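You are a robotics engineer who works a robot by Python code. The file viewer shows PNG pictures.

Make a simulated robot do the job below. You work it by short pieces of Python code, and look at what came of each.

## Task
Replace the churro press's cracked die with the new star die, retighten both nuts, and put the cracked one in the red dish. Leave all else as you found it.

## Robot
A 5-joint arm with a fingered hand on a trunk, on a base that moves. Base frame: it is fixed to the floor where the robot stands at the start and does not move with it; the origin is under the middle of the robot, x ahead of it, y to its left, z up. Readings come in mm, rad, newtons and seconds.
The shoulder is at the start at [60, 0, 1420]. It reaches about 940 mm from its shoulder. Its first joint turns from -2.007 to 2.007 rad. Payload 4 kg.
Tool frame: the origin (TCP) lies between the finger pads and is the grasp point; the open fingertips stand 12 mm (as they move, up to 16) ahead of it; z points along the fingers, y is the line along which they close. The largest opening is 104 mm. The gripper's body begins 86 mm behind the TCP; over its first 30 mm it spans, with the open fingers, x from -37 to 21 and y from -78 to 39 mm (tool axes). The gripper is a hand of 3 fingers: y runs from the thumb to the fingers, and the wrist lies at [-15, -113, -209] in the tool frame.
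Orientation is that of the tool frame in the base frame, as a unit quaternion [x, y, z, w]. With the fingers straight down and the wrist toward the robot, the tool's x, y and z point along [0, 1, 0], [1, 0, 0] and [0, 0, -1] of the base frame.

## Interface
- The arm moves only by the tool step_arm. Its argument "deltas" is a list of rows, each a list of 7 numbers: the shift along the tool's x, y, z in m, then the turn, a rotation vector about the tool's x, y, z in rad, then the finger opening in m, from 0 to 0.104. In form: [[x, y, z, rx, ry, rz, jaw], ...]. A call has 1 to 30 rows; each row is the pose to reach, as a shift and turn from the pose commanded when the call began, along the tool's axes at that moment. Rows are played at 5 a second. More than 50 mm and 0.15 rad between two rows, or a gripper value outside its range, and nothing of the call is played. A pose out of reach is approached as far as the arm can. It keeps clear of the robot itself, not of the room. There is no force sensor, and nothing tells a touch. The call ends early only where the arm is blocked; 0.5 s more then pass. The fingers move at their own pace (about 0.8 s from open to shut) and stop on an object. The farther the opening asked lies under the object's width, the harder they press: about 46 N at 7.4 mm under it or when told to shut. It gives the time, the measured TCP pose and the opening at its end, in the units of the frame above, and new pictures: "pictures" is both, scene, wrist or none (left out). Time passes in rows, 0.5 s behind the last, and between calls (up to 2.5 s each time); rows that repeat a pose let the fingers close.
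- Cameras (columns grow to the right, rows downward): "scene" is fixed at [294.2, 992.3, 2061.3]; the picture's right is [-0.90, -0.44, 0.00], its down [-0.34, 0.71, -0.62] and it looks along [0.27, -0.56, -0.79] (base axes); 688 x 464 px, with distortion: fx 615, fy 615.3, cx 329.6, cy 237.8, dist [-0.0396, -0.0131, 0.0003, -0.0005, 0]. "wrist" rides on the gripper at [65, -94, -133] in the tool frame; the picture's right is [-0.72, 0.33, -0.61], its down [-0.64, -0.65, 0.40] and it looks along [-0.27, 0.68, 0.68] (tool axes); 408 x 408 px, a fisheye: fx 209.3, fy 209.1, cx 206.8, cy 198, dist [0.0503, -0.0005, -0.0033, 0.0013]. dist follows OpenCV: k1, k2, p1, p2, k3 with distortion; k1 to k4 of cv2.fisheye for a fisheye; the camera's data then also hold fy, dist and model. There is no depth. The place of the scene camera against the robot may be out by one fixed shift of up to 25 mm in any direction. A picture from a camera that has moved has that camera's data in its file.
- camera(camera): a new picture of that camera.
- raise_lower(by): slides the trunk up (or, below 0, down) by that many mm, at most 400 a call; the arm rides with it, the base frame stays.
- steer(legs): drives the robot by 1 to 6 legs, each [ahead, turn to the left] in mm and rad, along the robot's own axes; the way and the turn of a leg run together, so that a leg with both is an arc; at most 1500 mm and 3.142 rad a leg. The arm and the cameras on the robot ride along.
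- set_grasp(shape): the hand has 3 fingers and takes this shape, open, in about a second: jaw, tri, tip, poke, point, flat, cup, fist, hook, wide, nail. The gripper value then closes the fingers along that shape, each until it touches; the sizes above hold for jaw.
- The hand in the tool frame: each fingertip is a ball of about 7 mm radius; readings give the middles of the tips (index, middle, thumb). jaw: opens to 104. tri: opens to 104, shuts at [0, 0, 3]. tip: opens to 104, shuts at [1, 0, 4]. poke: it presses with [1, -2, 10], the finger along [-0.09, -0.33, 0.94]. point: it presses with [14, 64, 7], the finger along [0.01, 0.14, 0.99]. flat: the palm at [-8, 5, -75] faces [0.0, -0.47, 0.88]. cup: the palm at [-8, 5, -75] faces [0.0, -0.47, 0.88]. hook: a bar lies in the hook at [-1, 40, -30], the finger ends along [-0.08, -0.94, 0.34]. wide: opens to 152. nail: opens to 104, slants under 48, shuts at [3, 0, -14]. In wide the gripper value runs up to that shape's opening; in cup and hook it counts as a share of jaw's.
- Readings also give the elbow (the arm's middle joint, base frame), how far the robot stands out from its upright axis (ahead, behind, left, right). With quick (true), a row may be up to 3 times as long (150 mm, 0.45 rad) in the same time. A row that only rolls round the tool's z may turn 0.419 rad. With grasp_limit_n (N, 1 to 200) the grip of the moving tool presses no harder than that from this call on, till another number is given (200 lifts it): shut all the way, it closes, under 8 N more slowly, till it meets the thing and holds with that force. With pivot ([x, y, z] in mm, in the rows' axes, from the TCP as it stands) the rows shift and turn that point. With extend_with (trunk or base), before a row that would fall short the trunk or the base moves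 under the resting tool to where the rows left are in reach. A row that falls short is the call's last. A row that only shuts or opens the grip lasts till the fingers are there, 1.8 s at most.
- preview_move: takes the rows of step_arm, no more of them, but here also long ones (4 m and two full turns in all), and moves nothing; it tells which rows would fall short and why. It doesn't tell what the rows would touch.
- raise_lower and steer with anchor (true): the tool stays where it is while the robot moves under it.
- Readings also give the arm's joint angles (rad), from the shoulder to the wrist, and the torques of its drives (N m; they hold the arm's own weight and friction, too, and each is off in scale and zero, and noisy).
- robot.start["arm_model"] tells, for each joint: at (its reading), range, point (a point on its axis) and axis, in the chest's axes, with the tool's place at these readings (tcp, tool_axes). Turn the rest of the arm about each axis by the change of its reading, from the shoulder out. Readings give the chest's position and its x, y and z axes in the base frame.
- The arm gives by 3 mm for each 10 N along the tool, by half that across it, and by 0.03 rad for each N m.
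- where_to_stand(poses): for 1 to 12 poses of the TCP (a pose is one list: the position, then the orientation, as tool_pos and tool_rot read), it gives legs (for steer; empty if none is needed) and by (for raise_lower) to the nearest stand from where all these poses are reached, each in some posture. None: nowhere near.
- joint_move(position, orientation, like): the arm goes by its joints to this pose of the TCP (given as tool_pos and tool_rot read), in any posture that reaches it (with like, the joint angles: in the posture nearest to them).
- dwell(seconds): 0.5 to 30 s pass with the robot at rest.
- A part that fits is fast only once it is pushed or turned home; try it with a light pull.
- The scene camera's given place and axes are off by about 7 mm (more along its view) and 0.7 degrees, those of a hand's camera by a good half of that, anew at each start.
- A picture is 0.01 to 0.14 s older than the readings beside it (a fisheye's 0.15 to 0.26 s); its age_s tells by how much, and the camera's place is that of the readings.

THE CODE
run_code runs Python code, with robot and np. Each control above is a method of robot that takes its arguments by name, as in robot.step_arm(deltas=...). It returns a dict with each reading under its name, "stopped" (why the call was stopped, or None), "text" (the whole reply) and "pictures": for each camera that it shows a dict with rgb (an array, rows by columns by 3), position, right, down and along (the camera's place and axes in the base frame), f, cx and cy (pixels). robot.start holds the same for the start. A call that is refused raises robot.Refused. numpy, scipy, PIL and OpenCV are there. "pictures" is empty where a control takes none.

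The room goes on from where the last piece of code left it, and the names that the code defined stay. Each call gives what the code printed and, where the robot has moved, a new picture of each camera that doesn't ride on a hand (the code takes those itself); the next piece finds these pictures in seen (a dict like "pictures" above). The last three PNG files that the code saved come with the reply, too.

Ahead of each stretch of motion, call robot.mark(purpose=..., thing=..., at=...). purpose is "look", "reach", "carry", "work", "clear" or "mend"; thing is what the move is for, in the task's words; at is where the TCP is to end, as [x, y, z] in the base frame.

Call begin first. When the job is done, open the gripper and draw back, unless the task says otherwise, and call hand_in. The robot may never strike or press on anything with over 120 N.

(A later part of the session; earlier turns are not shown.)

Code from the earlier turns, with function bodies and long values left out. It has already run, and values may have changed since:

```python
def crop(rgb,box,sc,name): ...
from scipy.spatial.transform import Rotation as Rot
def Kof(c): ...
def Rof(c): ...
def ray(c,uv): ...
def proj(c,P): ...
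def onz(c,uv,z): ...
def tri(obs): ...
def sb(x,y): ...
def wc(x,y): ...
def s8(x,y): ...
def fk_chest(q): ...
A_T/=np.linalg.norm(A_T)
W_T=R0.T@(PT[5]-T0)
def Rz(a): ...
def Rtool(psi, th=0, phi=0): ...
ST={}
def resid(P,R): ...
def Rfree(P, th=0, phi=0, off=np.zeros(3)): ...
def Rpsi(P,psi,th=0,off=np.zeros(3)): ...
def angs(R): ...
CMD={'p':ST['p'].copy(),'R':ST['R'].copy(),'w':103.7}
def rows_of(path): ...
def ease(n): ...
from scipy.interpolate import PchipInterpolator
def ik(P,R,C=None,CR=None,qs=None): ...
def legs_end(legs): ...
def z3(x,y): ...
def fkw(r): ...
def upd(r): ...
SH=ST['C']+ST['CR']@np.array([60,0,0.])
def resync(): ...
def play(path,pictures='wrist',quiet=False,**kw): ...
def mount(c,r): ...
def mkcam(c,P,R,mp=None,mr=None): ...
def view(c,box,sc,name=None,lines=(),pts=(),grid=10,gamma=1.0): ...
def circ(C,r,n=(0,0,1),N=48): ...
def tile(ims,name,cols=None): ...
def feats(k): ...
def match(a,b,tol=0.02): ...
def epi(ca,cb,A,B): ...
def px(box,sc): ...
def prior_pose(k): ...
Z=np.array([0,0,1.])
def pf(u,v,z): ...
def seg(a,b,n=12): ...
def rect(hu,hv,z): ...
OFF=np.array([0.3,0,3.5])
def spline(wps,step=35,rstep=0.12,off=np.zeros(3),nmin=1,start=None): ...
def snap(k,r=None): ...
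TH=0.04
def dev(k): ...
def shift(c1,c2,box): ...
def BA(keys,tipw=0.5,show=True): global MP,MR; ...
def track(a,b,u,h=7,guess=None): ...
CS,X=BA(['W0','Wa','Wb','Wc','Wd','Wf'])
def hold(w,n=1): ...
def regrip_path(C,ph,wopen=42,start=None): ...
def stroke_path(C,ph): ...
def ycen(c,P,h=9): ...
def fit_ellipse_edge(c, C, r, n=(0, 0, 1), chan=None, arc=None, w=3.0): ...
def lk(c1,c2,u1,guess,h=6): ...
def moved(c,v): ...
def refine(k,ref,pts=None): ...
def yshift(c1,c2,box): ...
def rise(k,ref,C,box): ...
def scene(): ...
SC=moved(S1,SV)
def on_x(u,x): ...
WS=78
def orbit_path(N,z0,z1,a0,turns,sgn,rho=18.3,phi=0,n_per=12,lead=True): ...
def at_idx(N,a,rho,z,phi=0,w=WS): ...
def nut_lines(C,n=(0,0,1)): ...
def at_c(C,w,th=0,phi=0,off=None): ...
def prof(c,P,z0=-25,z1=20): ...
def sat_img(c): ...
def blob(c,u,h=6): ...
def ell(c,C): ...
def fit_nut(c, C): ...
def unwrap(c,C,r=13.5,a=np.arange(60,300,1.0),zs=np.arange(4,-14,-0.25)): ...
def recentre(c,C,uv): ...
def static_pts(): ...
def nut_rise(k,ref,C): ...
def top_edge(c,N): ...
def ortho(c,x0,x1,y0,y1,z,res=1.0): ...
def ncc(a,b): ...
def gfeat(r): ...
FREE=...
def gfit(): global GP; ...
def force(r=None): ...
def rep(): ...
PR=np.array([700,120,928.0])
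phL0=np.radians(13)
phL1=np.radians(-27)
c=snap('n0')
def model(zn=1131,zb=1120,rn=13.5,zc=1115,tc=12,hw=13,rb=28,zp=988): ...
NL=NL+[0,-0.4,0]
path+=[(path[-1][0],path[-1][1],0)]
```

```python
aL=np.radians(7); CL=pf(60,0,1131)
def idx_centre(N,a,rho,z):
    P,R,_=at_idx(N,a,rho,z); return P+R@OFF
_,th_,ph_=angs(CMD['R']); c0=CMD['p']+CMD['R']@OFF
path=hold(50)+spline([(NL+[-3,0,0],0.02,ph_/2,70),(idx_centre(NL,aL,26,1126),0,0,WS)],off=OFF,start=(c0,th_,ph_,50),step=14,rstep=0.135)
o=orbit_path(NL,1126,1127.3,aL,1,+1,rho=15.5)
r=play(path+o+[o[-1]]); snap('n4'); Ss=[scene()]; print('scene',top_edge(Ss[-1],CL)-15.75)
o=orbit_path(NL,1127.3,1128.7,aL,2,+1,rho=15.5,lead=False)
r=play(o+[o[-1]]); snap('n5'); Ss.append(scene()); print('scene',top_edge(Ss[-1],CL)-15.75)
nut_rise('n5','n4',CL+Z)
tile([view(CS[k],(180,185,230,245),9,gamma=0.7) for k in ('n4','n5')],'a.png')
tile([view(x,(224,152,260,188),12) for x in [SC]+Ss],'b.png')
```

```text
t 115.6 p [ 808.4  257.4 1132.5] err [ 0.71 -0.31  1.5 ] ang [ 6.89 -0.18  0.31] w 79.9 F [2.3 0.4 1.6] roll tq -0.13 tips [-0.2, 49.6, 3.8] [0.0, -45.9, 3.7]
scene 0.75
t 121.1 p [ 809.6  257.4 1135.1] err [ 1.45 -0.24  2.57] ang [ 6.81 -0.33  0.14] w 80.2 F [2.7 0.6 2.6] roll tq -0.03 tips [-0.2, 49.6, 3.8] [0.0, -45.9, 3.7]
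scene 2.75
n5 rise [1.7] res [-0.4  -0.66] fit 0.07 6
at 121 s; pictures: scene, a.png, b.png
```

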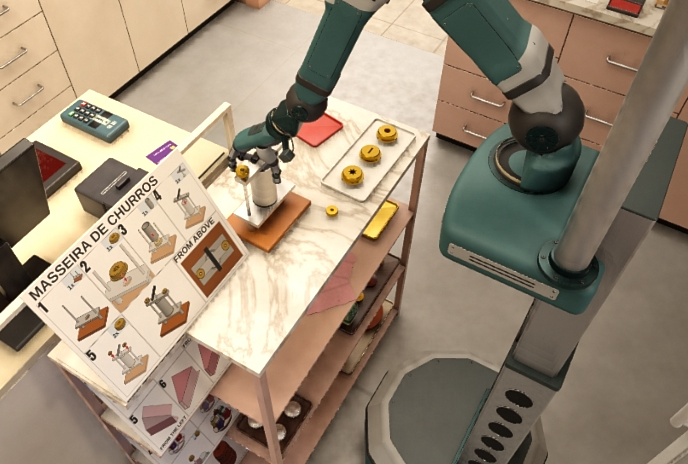

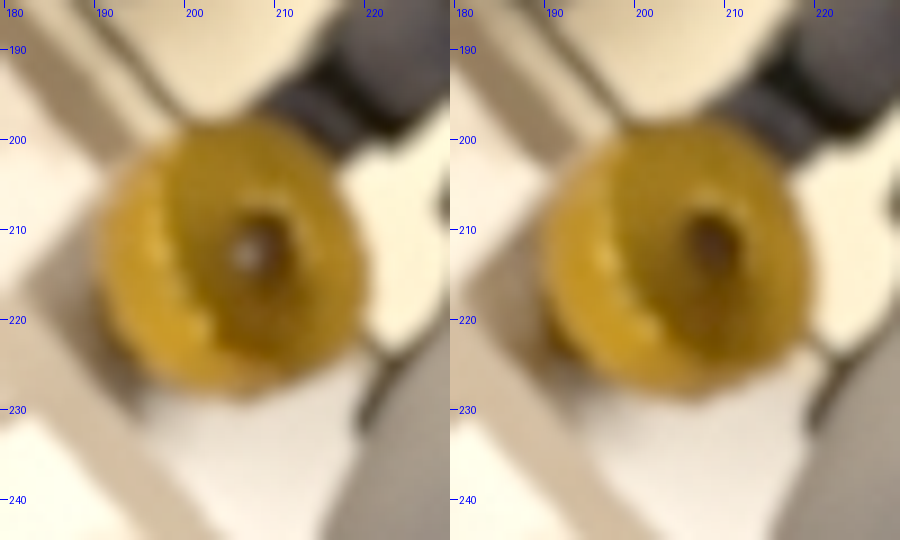

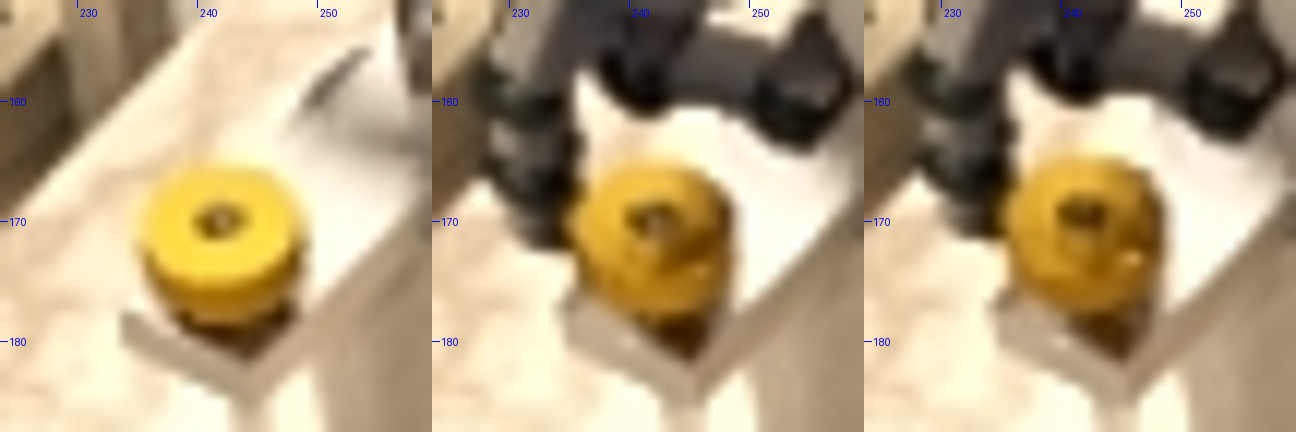

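```python
o=orbit_path(NL,1128.3,1129.5,aL,2,+1,rho=15.5,lead=False)
r=play(o,pictures=None); print('scene',top_edge(scene(),CL)-15.75)
o=orbit_path(NL,1129.5,1130,aL,1,+1,rho=15.5,lead=False)
r=play(o,pictures=None); print('scene',top_edge(scene(),CL)-15.75)
robot.mark(purpose='work',thing='left nut: lift off the rod',at=[float(x) for x in NL+[0,0,9]])
C=NL+[0,0,4.2]
path=[at_idx(NL,aL,26,1130,w=74),at_c(C+[-5,-0.5,0],58),at_c(C,44),at_c(C,0)]
path+=[at_c(C+[0,0,2],0),at_c(C+[0,0,4],0)]
r=play(path,grasp_limit_n=9); snap('n6'); print('scene',top_edge(scene(),CL)-15.75)
view(CS['n6'],(160,210,225,275),10,'a.png',gamma=0.6)
```

```text
t 126.4 p [ 807.9  257.  1133.6] err [ 0.11 -0.57  0.35] ang [ 6.89 -0.01  0.16] w 79.0 F [ 0.6 -0.9  2.1] roll tq 0.04 tips [1.6, 50.5, 2.8] [0.0, -45.9, 3.7]
scene -5.75
t 129.3 p [ 808.   255.9 1134.7] err [ 0.   -1.1   1.24] ang [ 6.97 -0.25  0.07] w 78.6 F [ 1.7 -1.5  1.7] roll tq 0.01 tips [0.1, 50.0, 2.7] [0.0, -45.9, 3.7]
scene 5.0
t 132.4 p [ 838.5  259.9 1136.3] err [-0.21 -0.56 -1.3 ] ang [ 6.97 -0.17  0.15] w 22.1 F [ 0.  -0.4 -6. ] roll tq 0.11 tips [-0.5, 19.3, 4.4] [-0.1, -19.0, 2.8]
scene 4.75
at 132 s; pictures: scene, a.png
```

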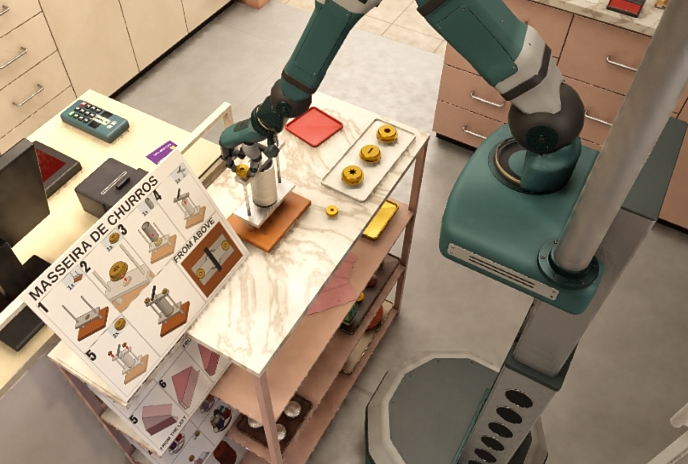

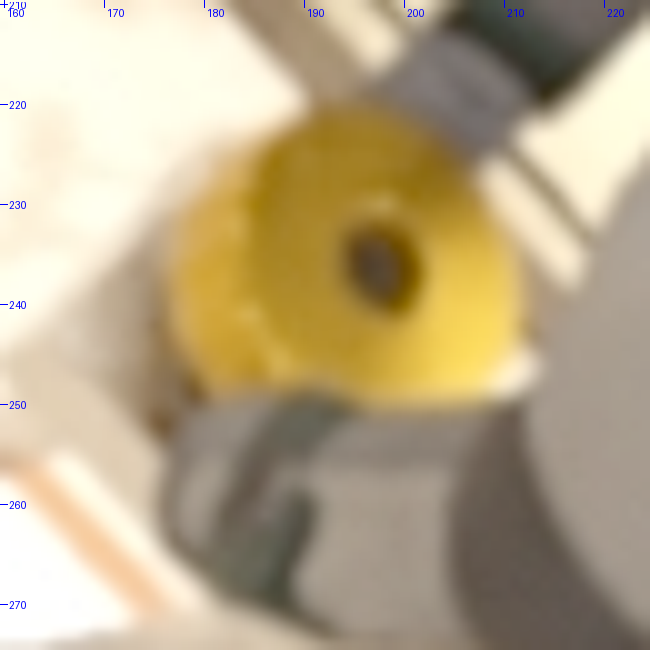

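```python
robot.mark(purpose='work',thing='left nut: unscrew',at=[float(x) for x in NL+[0,0,8]])
r=play(spline([(NL+[0,0,7.7],0,np.radians(-25),0)],off=OFF,rstep=0.135)); snap('n7'); print('scene',top_edge(scene(),CL)-15.75)
view(CS['n7'],(160,210,225,275),10,'a.png',gamma=0.6)
```

```text
t 134.3 p [ 837.9  260.9 1138.6] err [ 0.1  -0.73  1.39] ang [ 38.81   0.   -24.59] w 22.0 F [-0.9 -1.5  2.5] roll tq 0.04 tips [-0.5, 19.3, 4.4] [-0.1, -19.0, 2.8]
scene -3.25
at 134 s; pictures: scene, a.png
```

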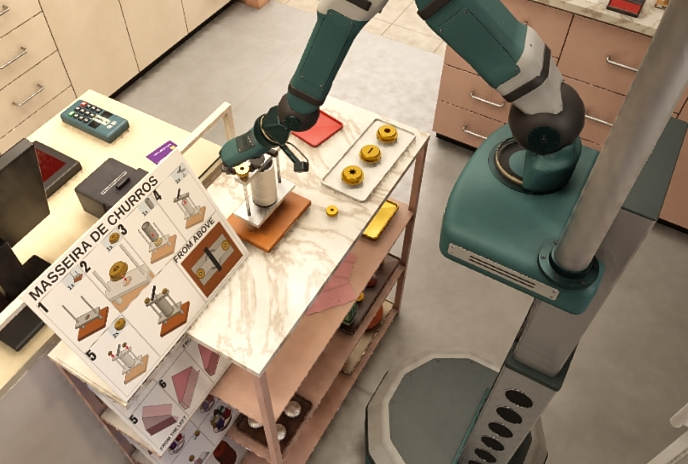

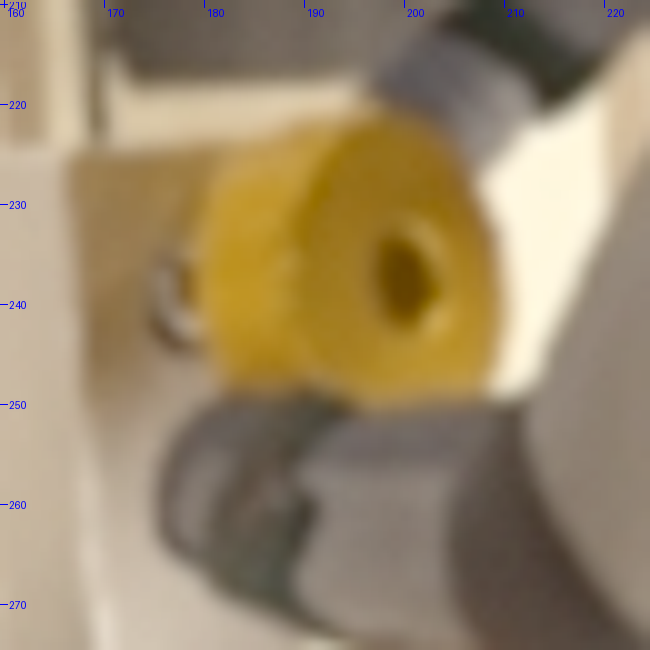

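```python
phc=np.radians(-22.5); PL=np.array([700,195,928.0])
robot.mark(purpose='carry',thing='left nut',at=[700,195,932])
C=NL+[0,0,7.7]
path=[at_c(C+[0,0,5],0,0,np.radians(-24)),at_c(C+[0,0,13],0,0,phc)]
path+=spline([(C+[-8,0,25],0,phc,0),(C+[-60,-3,22],0,phc,0),((720,225,1080),0,phc,0),(PL+[0,0,32],0,phc,0),(PL+[0,0,9],0,phc,0)],off=OFF,start=(C+[0,0,13],0,phc,0),step=32)
path+=[at_c(PL+[0,0,3],0,0,phc),at_c(PL,0,0,phc)]
r=play(path); c=snap('n8')
tile([view(CS[k],(160,210,225,275),10,gamma=0.6) for k in ('n7','n8')],'a.png')
```

```text
t 137.4 p [701.5 197.6 933.5] err [1.77 0.95 2.21] ang [ 30.62  -0.09 -22.51] w 22.2 F [ 0.8  1.6 -1.5] roll tq 0.01 tips [-0.5, 19.3, 4.4] [1.2, -19.2, 3.2]
at 137 s; pictures: scene, a.png
```

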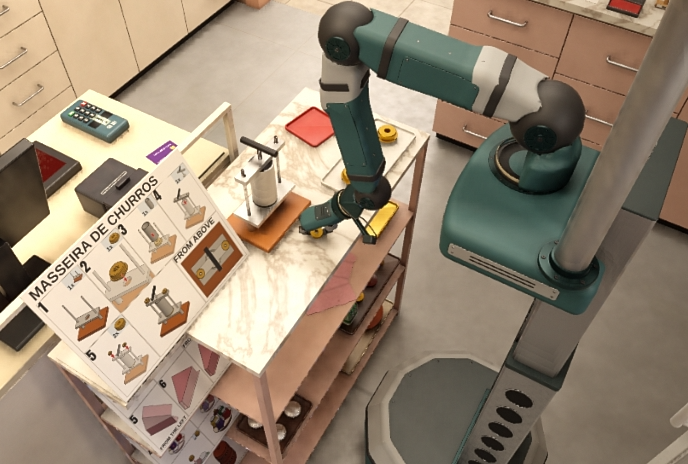

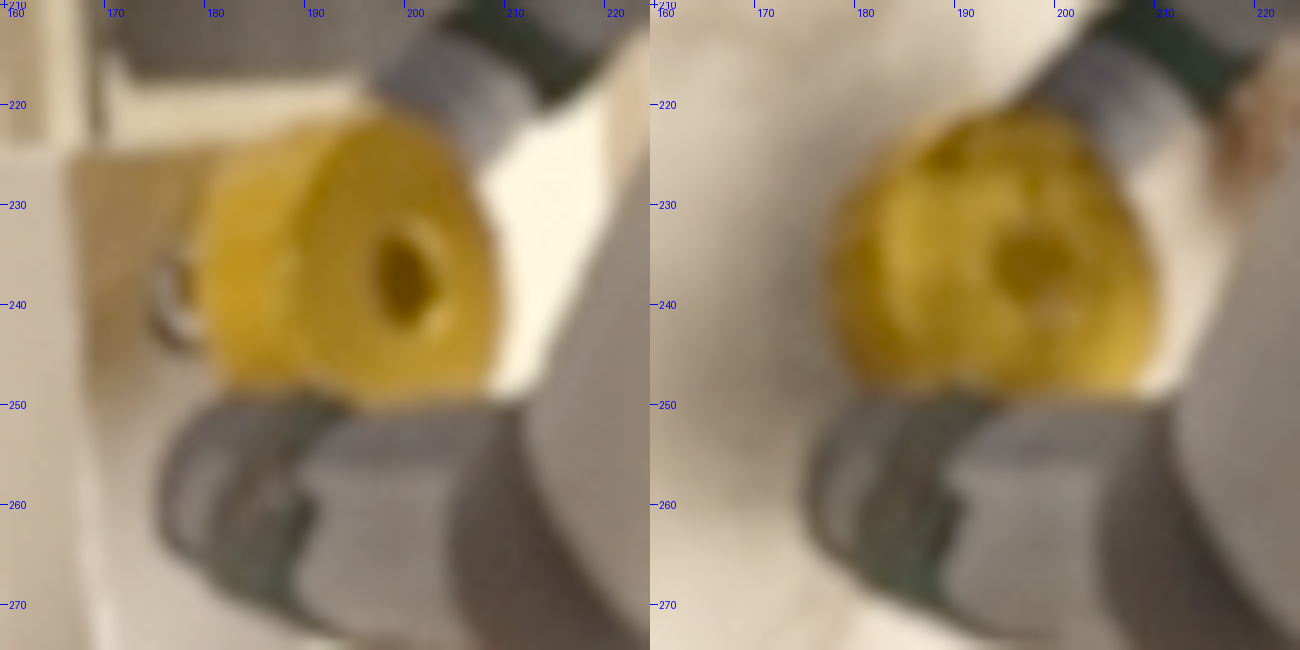

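```python
path=spline([(PL+[0,0,2.5],0,phc/2,0),(PL+[0,0,1.5],0,0,0)],off=OFF,rstep=0.135)+[at_c(PL-[0,0,0.7],0)]
r=play(path); c=snap('n9')
tile([view(CS[k],(160,210,225,275),10,gamma=0.6) for k in ('m1','n9')],'a.png')
```

```text
t 139.3 p [698.9 194.8 933.5] err [-0.82 -0.17  1.96] ang [-0.   -0.16  0.16] w 22.3 F [ 1.   0.  -0.7] roll tq -0.04 tips [0.9, 18.7, 4.3] [1.2, -19.2, 3.2]
at 139 s; pictures: scene, a.png
```

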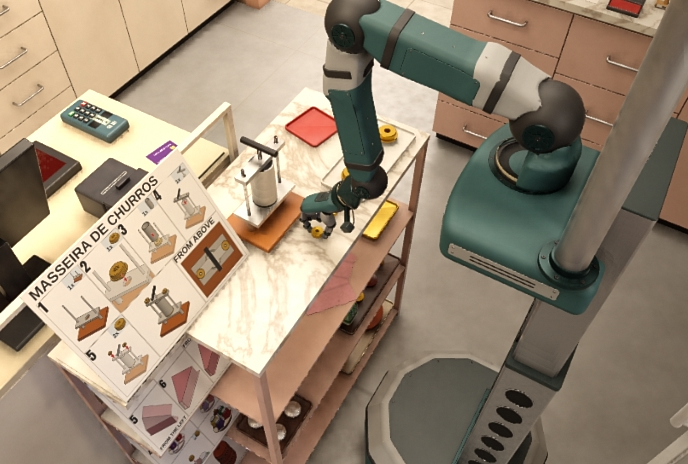

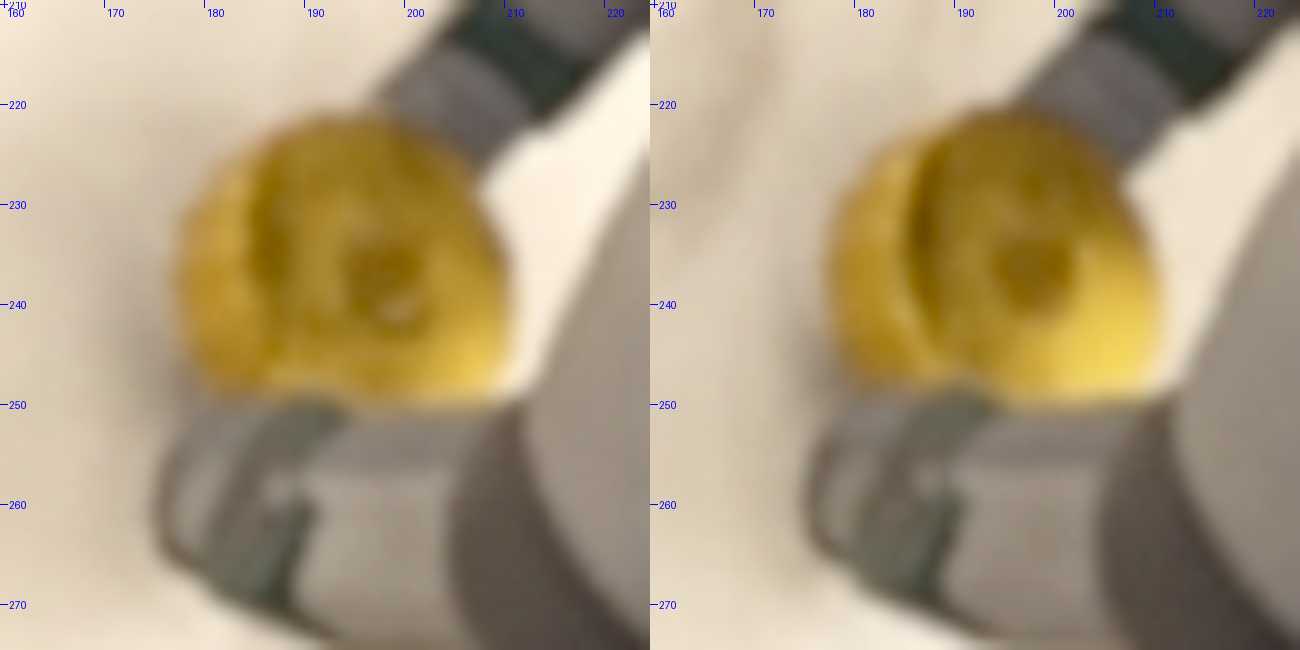

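```python
def Rpq(P,p,q7,off=np.zeros(3)):
    P=np.array(P,float); q1=-np.arctan2(*(ST['CR'].T@(P-SH))[[1,0]])
    for _ in range(25):
        R=ST['CR']@fk_chest([q1,p,0,0,0,0,q7])[1]; d=ST['CR'].T@(P-R@off+R@W_T-SH); q1=-np.arctan2(d[1],d[0])
    return R
def pq_of(P,R):
    q,_=ik(P,R); return q[1]+q[2]+q[3],q[4]
def spline2(wps,step=35,rstep=0.13,off=np.zeros(3),start=None):
    if start is None: start=(CMD['p']+CMD['R']@off,*pq_of(CMD['p'],CMD['R']),CMD['w']); p0=(CMD['p'],CMD['R'],0)
    else: R=Rpq(start[0],start[1],start[2],off); p0=(np.array(start[0])-R@off,R,0)
    Vv=np.array([[*w[0],w[1],w[2],w[3]] for w in [start]+list(wps)],float)
    d=[max(np.linalg.norm(Vv[i+1,:3]-Vv[i,:3])/step,np.linalg.norm(Vv[i+1,3:5]-Vv[i,3:5])/rstep,1e-3) for i in range(len(Vv)-1)]
    u=np.r_[0,np.cumsum(d)]; f=PchipInterpolator(u,Vv); n=max(1,int(np.ceil(u[-1])))
    while True:
        path=[]
        for t in ease(n)*u[-1]:
            v=f(min(t,u[-1])); R=Rpq(v[:3],v[3],v[4],off); path.append((v[:3]-R@off,R,float(np.clip(v[5],0,104))))
        pp=[p0]+path
        if all(np.linalg.norm(a[0]-b[0])<48 and Rot.from_matrix(a[1].T@b[1]).magnitude()<0.147 for a,b in zip(pp,pp[1:])): return path
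        n+=1
THV=np.arctan2(A_T[1],A_T[2])
HOFF=np.array([-1.5,0,1.5])
def at_v(C,psi,w,off=None):
    off=HOFF if off is None else off; R=Rtool(psi,THV,0); return (np.array(C,float)-R@off,R,w)
robot.mark(purpose='clear',thing='left nut',at=[700,195,985])
r=play([at_c(PL-[0,0,1.7],0),at_c(PL-[0,0,1.7],46),at_c(PL+[0,0,10],50),at_c(PL+[0,0,30],56),at_c(PL+[0,0,52],60)]); snap('m3')
HC=pf(0,0,1152); psiH=np.radians(84)
robot.mark(purpose='reach',thing='T-handle of the crossbar and plunger',at=[float(x) for x in HC])
r=upd(robot.set_grasp(shape='jaw')); CMD['w']=104; print(r['fingertips'])
Pv,Rv,_=at_v(HC,psiH,0); pv_,qv_=pq_of(Pv,Rv); print(pv_,qv_,ik(Pv,Rv))
p0_,q0_=pq_of(CMD['p'],CMD['R'])
pre=HC-32*Rv[:,2]
path=spline2([((690,198,1090),p0_+0.15,-0.35,70),((725,215,1205),p0_+0.42,-0.95,50),(pre+[-25,3,28],pv_-0.03,qv_+0.1,38),(pre,pv_,qv_,36)],off=HOFF)
pv=robot.preview_move(deltas=rows_of(path)); print(len(path),pv['text'])
for P,R,w in path[::2]:
    tips=P+np.array([[6,7+w/2,3],[-11,7+w/2,4],[0,-7-w/2,2],[5,45,-25],[65,-94,-133]])@R.T; print(P,'idx',tips[0],'mid',tips[1],'th',tips[2],'cam',tips[4])
```

```text
t 141.7 p [698.3 195.6 984.3] err [-2.13  0.63  0.68] ang [ 0.08 -0.    0.16] w 59.9 F [-0.8  0.8  2. ] roll tq -0.01 tips [-0.1, 36.4, 4.6] [0.7, -38.1, 3.2]
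[[6.4, 59.0, 2.7], [-10.9, 51.9, 3.8], [-0.9, -58.9, 2.3]]
3.1413818837612806 -1.360248186186637 (array([-0.19,  0.85,  1.51,  0.78, -1.36]), np.float64(0.002456940503886283))
16 every row is in reach
fingertips at the last pose, as now bent (base frame): [[830.0, 267.0, 1142.0], [847.0, 265.0, 1142.0], [829.0, 173.0, 1213.0]]
[ 697.1   195.18 1000.81] idx [752.68 203.65 996.45] mid [753.45 186.65 995.93] th [ 641.13  192.55 1000.01] cam [ 602.85  259.6  1133.92]
[ 691.69  196.99 1046.56] idx [ 737.72  210.93 1038.77] mid [ 740.75  194.19 1039.48] th [ 644.22  188.36 1048.8 ] cam [ 596.67  259.36 1180.1 ]
[ 689.67  200.1  1096.34] idx [ 725.41  218.9  1084.79] mid [ 731.56  203.13 1086.71] th [ 651.17  185.66 1102.03] cam [ 593.73  257.63 1231.38]
[ 695.62  205.49 1150.73] idx [ 721.85  228.28 1135.5 ] mid [ 731.57  214.56 1138.19] th [ 665.29  185.7  1160.04] cam [ 599.09  254.42 1288.71]
[ 710.77  212.39 1195.61] idx [ 727.3   237.13 1177.48] mid [ 740.27  226.44 1180.19] th [ 689.06  189.   1208.05] cam [ 616.48  249.92 1338.62]
[ 735.88  218.68 1206.23] idx [ 743.04  242.36 1186.98] mid [ 758.3   235.03 1188.77] th [ 722.85  194.74 1220.34] cam [ 649.79  245.08 1356.7 ]
[ 789.69  224.27 1206.66] idx [ 789.39  245.01 1188.17] mid [ 805.85  240.62 1188.32] th [ 783.73  201.98 1220.75] cam [ 717.71  242.23 1365.55]
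[ 823.43  223.64 1194.23] idx [ 819.62  242.63 1176.58] mid [ 836.46  240.2  1175.93] th [ 821.    202.31 1207.82] cam [ 757.8   235.34 1356.42]
at 143 s; pictures: scene
```

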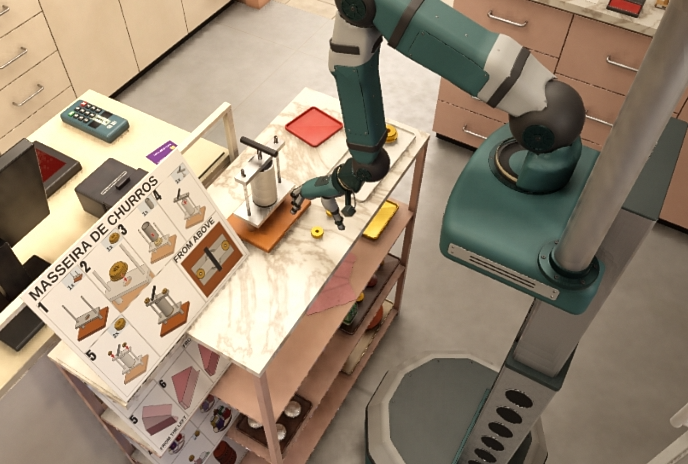

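```python
r=play(path+[path[-1]]); c=snap('p0'); FREE.append(r)
def bar_lines(C,psi=None,Rb=None):
    # C: middle of the handle axis; Rb columns: along handle, along bar, up
    Rb=Rz(psi) if Rb is None else Rb; T=lambda v,u,z: C+Rb@np.array([v,u,z])
    def rc(z): return np.vstack([seg(T(-13,-74,z),T(-13,74,z)),seg(T(-13,74,z),T(13,74,z)),seg(T(13,74,z),T(13,-74,z)),seg(T(13,-74,z),T(-13,-74,z))])
    return [rc(-37),rc(-49),circ(T(-45,0,0),6.5,Rb[:,0]),circ(T(45,0,0),6.5,Rb[:,0]),circ(T(0,-60,-37),4,Rb[:,2]),circ(T(0,60,-37),4,Rb[:,2])]
def stand_lines(): return [seg(pf(u,0,988),pf(u,0,1133.8)) for u in (-60,60)]+[circ(pf(u,0,1133.8),3) for u in (-60,60)]+[rect(74,35,988)]
view(c,(80,110,300,330),6,'a.png',lines=bar_lines(HC,np.radians(-6))+stand_lines(),gamma=0.9)
```

```text
t 146.6 p [ 833.9  223.8 1178.9] err [0.23 1.27 0.24] ang [85.92 36.98  0.09] w 35.0 F [0.  0.6 0.6] roll tq -0.17 tips [5.7, 23.6, 3.8] [-0.7, -26.5, 3.1]
at 147 s; pictures: scene, a.png
```

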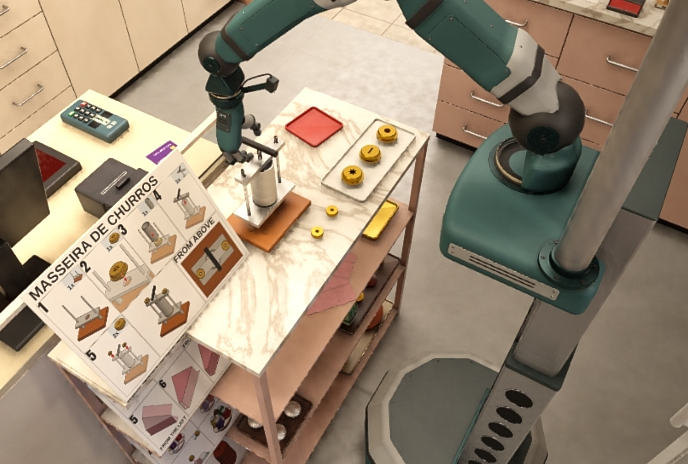

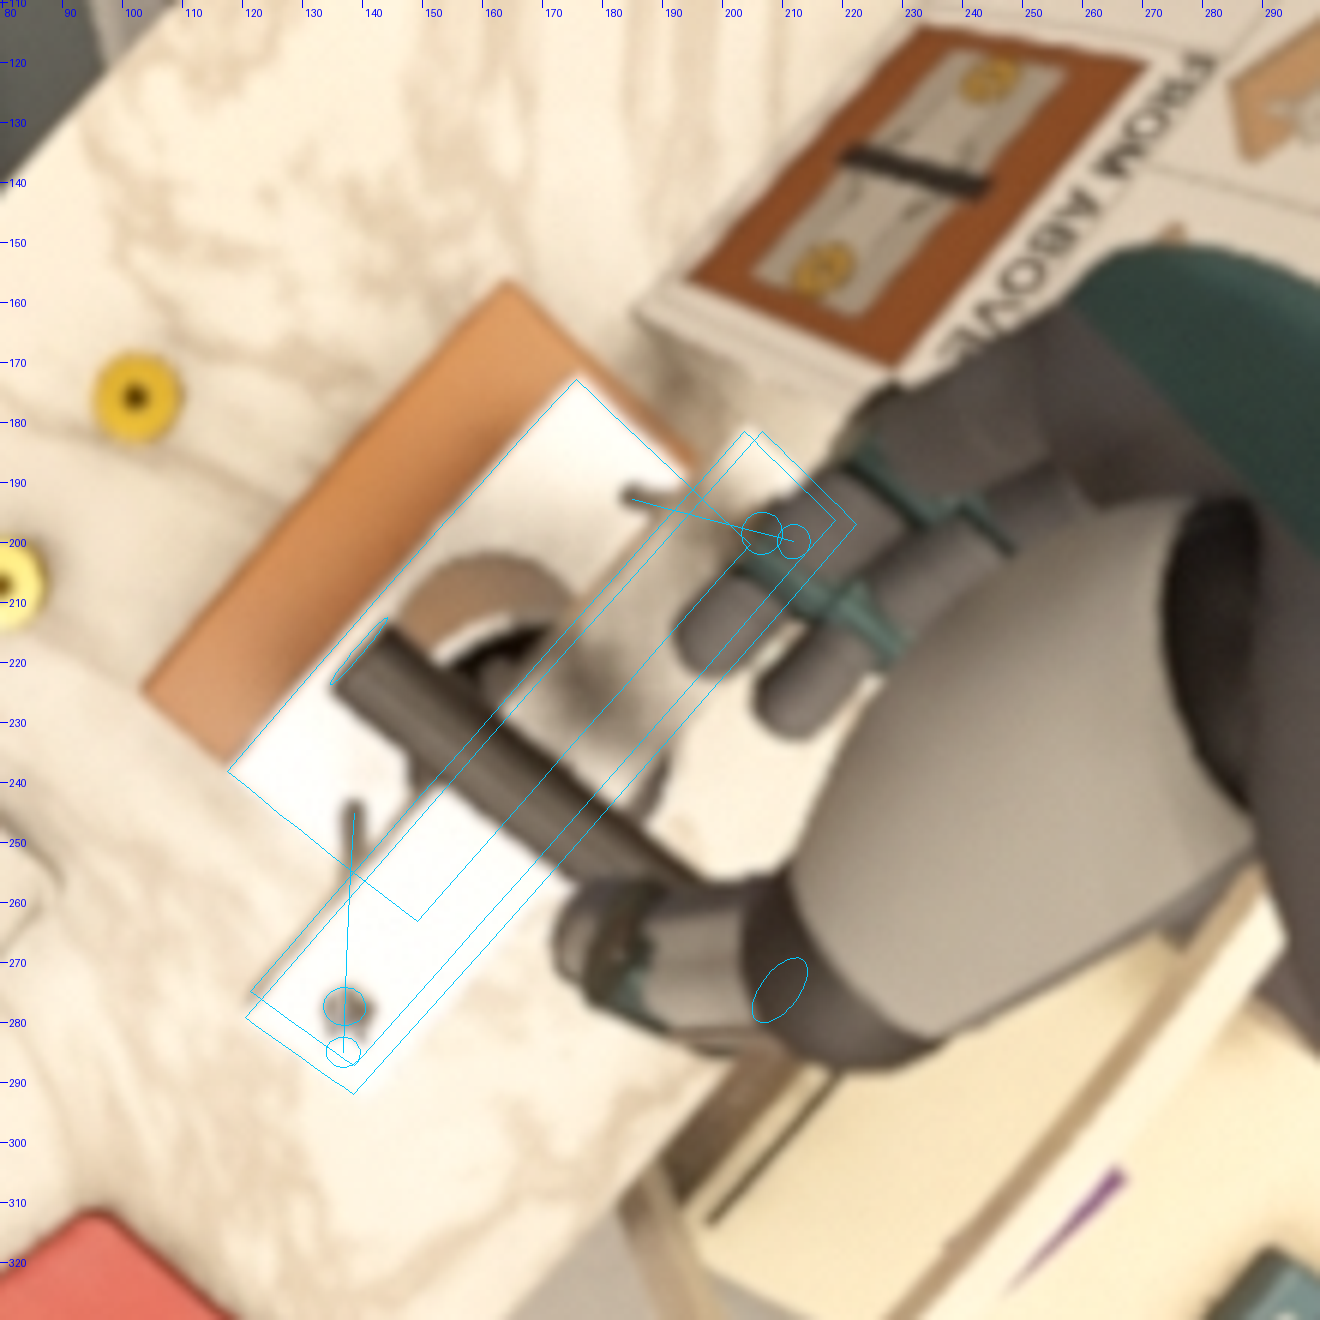

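```python
HCg=HC+np.array([0.6,-0.6,-0.5])
path=[at_v(HCg-d*Rv[:,2],psiH,34) for d in (25,15,6,0)]+[at_v(HCg,psiH,0)]
r=play(path,grasp_limit_n=16); c=snap('p1'); print(r['fingertips'])
view(c,(100,130,280,310),7,'a.png',lines=bar_lines(HC,np.radians(-6))+stand_lines(),gamma=0.9)
view(scene(),(220,100,300,200),10,'b.png',gamma=0.7)
```

```text
t 149.2 p [ 830.6  202.6 1154.3] err [-0.88  0.27  1.42] ang [83.88 37.02  0.13] w 9.6 F [-1.2  1.9 -1.2] roll tq -0.13 tips [5.0, 11.1, 3.8] [0.4, -12.8, 3.2]
[[5.0, 11.1, 3.8], [-10.9, 12.4, 4.0], [0.4, -12.8, 3.2]]
at 149 s; pictures: scene, a.png, b.png
```

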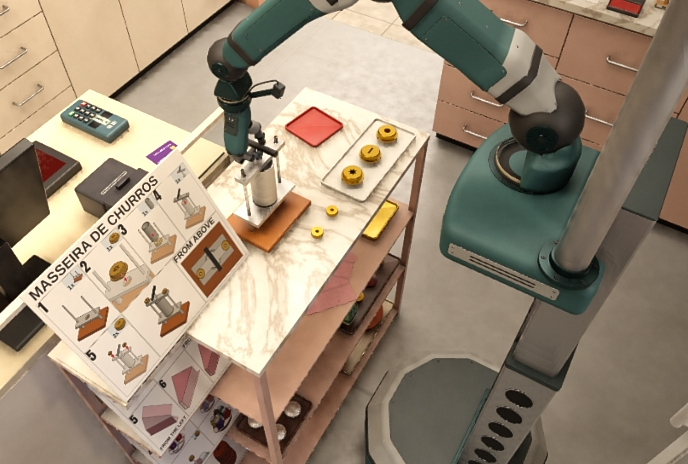

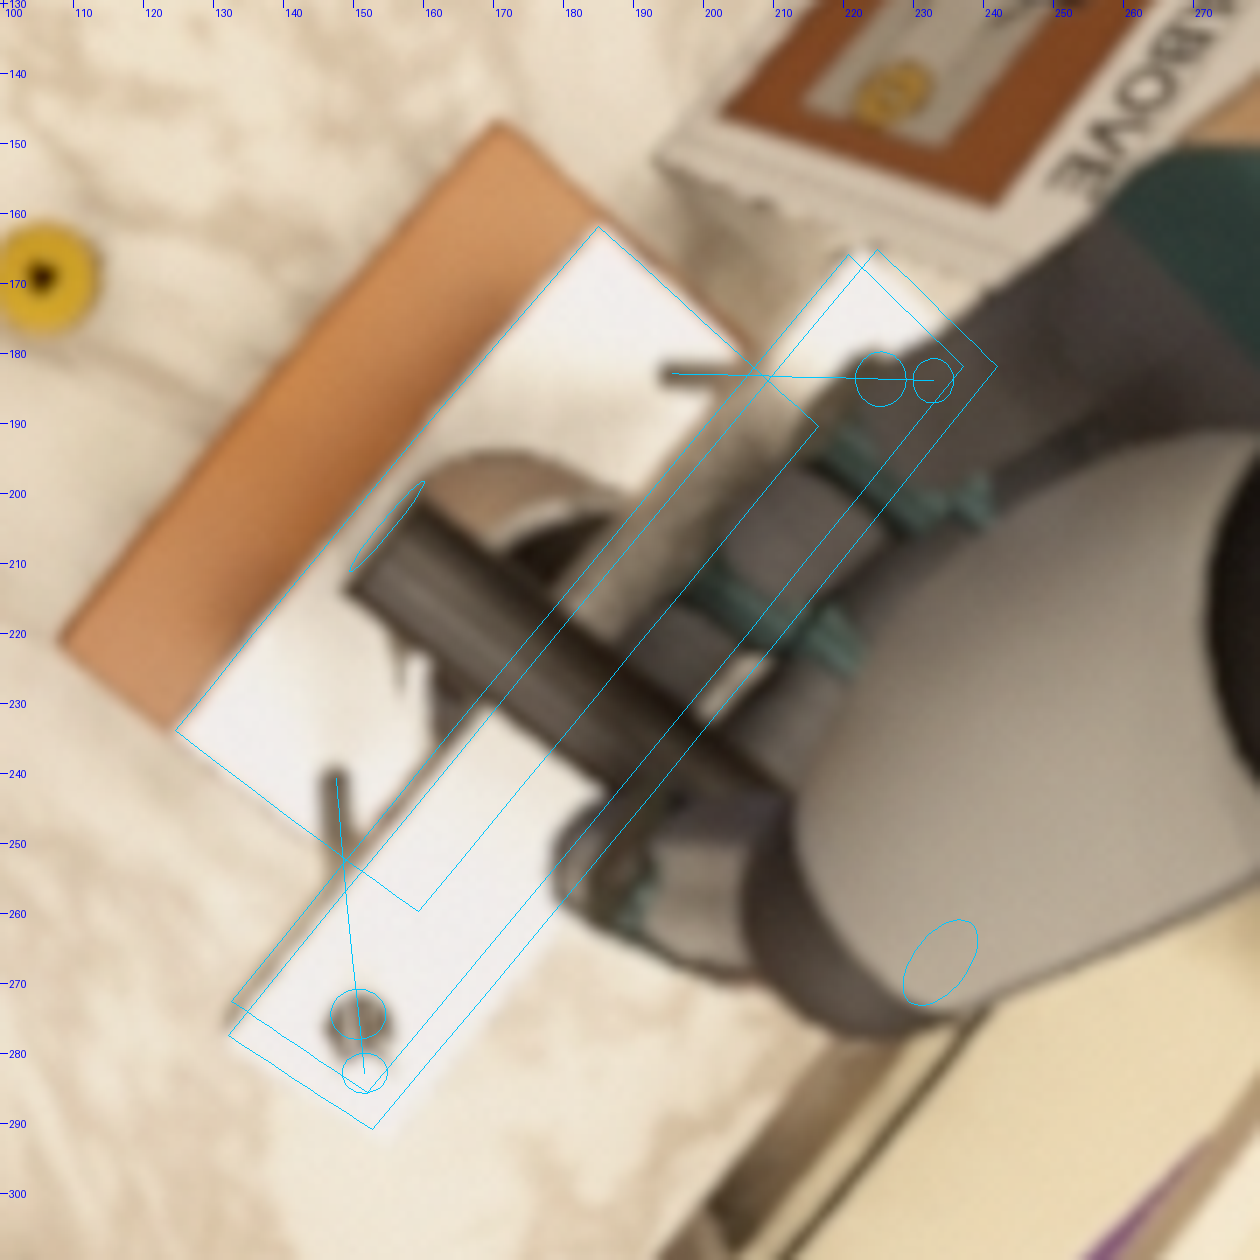

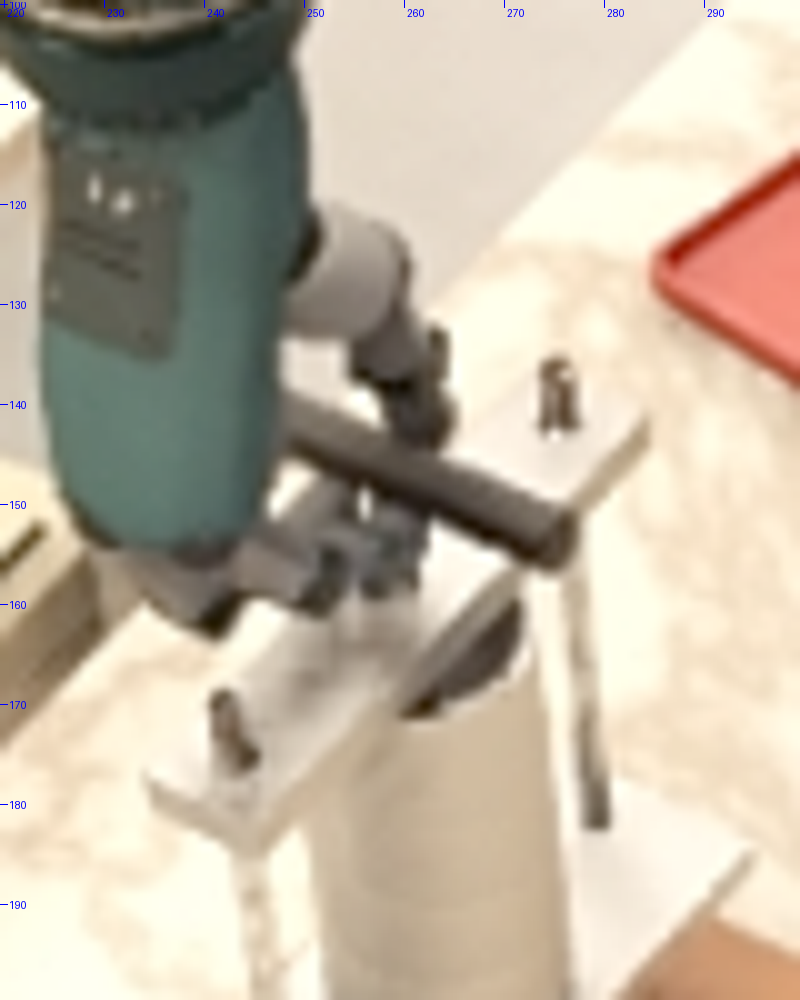

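```python
robot.mark(purpose='carry',thing='crossbar with plunger',at=[730,430,1020])
r=play([at_v(HCg+[0,0,z],psiH,0) for z in (3,8,14)]); snap('p2'); F=force()
if F[2]>-9 and np.linalg.norm(F[:2])<6:
    r=play([at_v(HCg+[0,0,z],psiH,0) for z in (21,29,36,40,40)]); snap('p3')
    view(CS['p3'],(100,130,280,310),7,'a.png',lines=bar_lines(HC+[0,0,40],np.radians(-6))+stand_lines(),gamma=1.2)
    view(scene(),(220,100,300,200),10,'b.png',gamma=0.9)
```

```text
t 150.3 p [ 831.9  200.6 1169.6] err [ 0.11 -1.24  2.31] ang [83.83 37.01 -0.01] w 9.9 F [-0.2  1.6 -6. ] roll tq -0.12 tips [5.0, 11.1, 3.8] [-0.5, -11.6, 3.1]
t 151.5 p [ 832.   202.1 1195. ] err [ 0.03 -0.49  2.22] ang [83.83 37.01 -0.01] w 9.8 F [-0.2  0.8 -5.7] roll tq -0.06 tips [5.2, 12.5, 4.9] [-0.5, -11.6, 3.1]
at 151 s; pictures: scene, a.png, b.png
```

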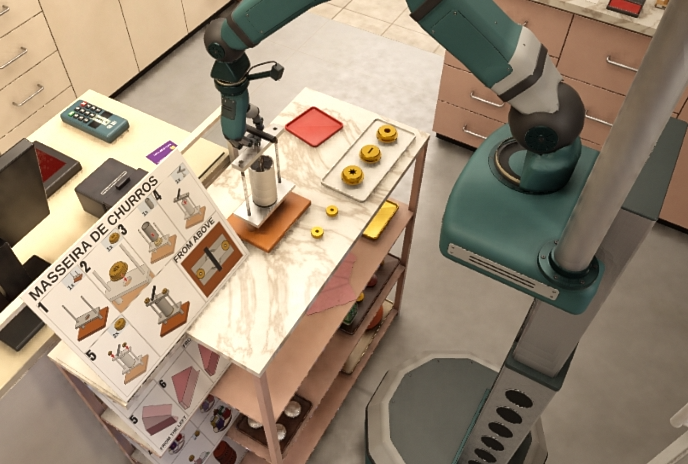

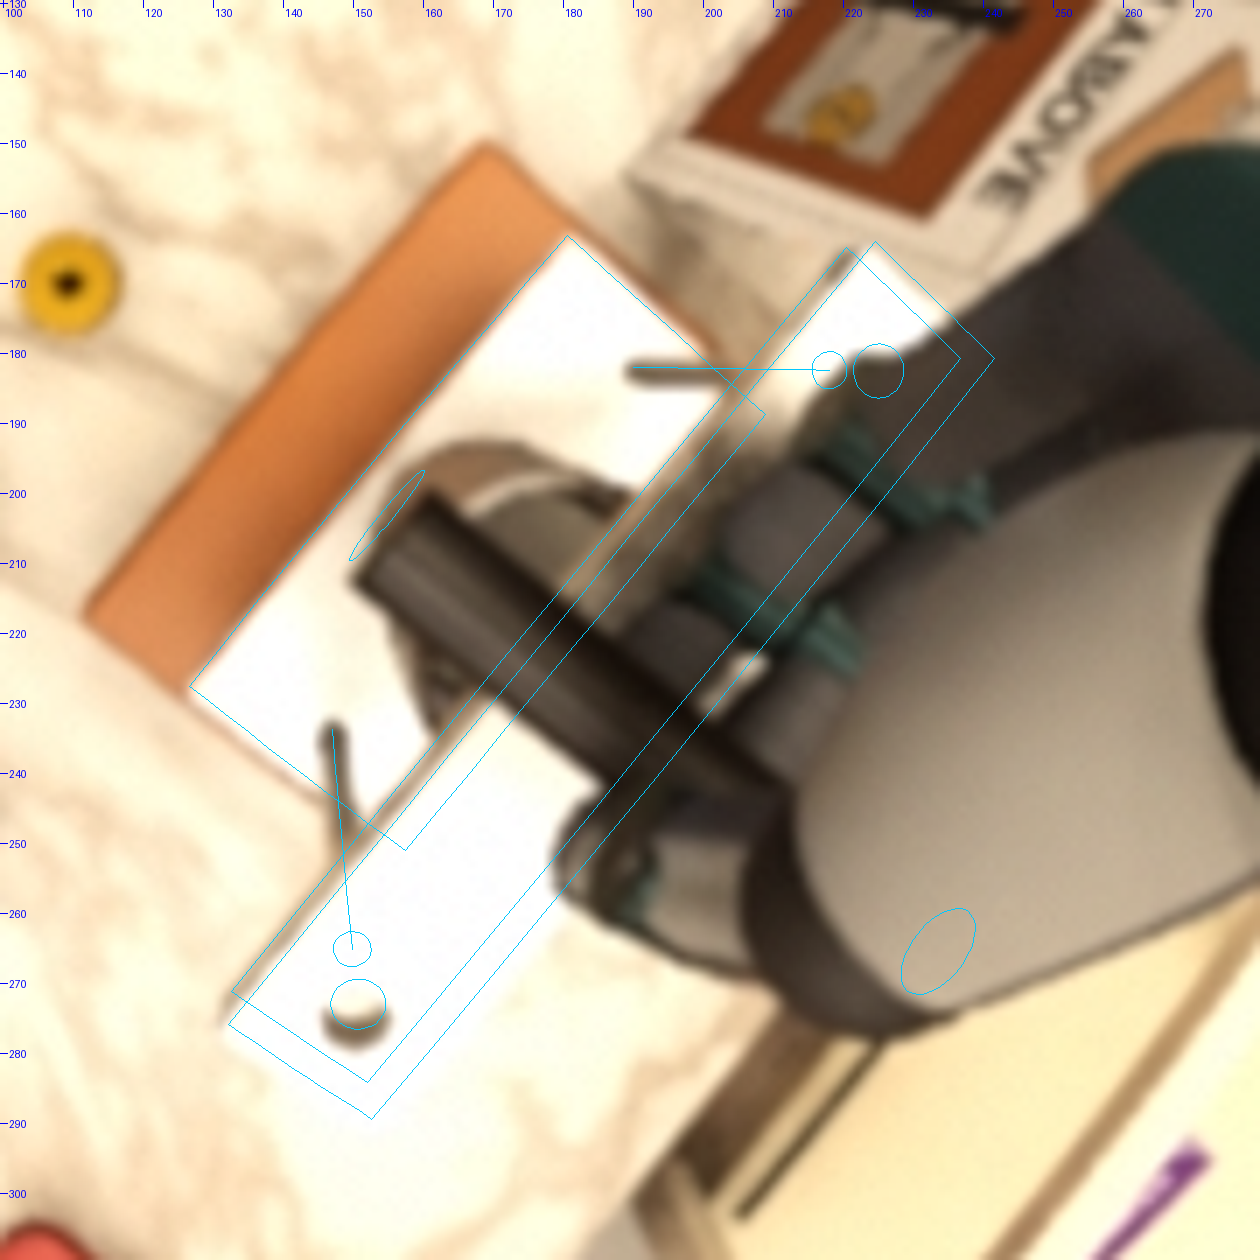

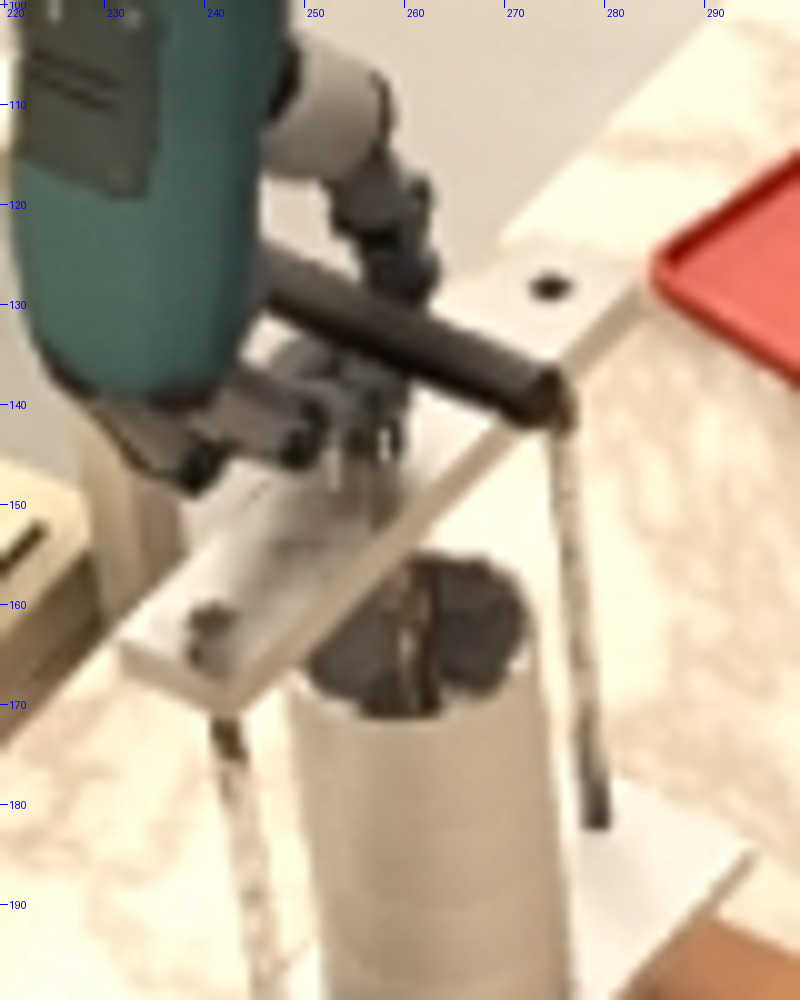

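```python
r=play([at_v(HCg+[0,0,z],psiH,0) for z in (49,61,73,84,90,90)]); snap('p4'); S9=scene()
def plunger(C,zb,r=23): return [circ(C+[0,0,zb],r),circ(C+[0,0,zb+8],r)]
view(S9,(215,85,300,200),10,'b.png',gamma=0.9,lines=bar_lines(HC+[0,0,91],np.radians(-6))+plunger(HC+[0,0,91],-115)+[circ(pf(0,0,1103),28)])
view(CS['p4'],(100,130,280,310),7,'a.png',lines=bar_lines(HC+[0,0,91],np.radians(-6))+stand_lines()+plunger(HC+[0,0,91],-115),gamma=1.2)
```

```text
t 152.8 p [ 832.4  203.5 1244.1] err [0.19 0.75 1.35] ang [84.01 37.02  0.17] w 9.8 F [ 0.4 -0.2 -5.9] roll tq -0.01 tips [5.2, 12.5, 4.9] [-0.5, -11.6, 3.1]
at 153 s; pictures: scene, b.png, a.png
```

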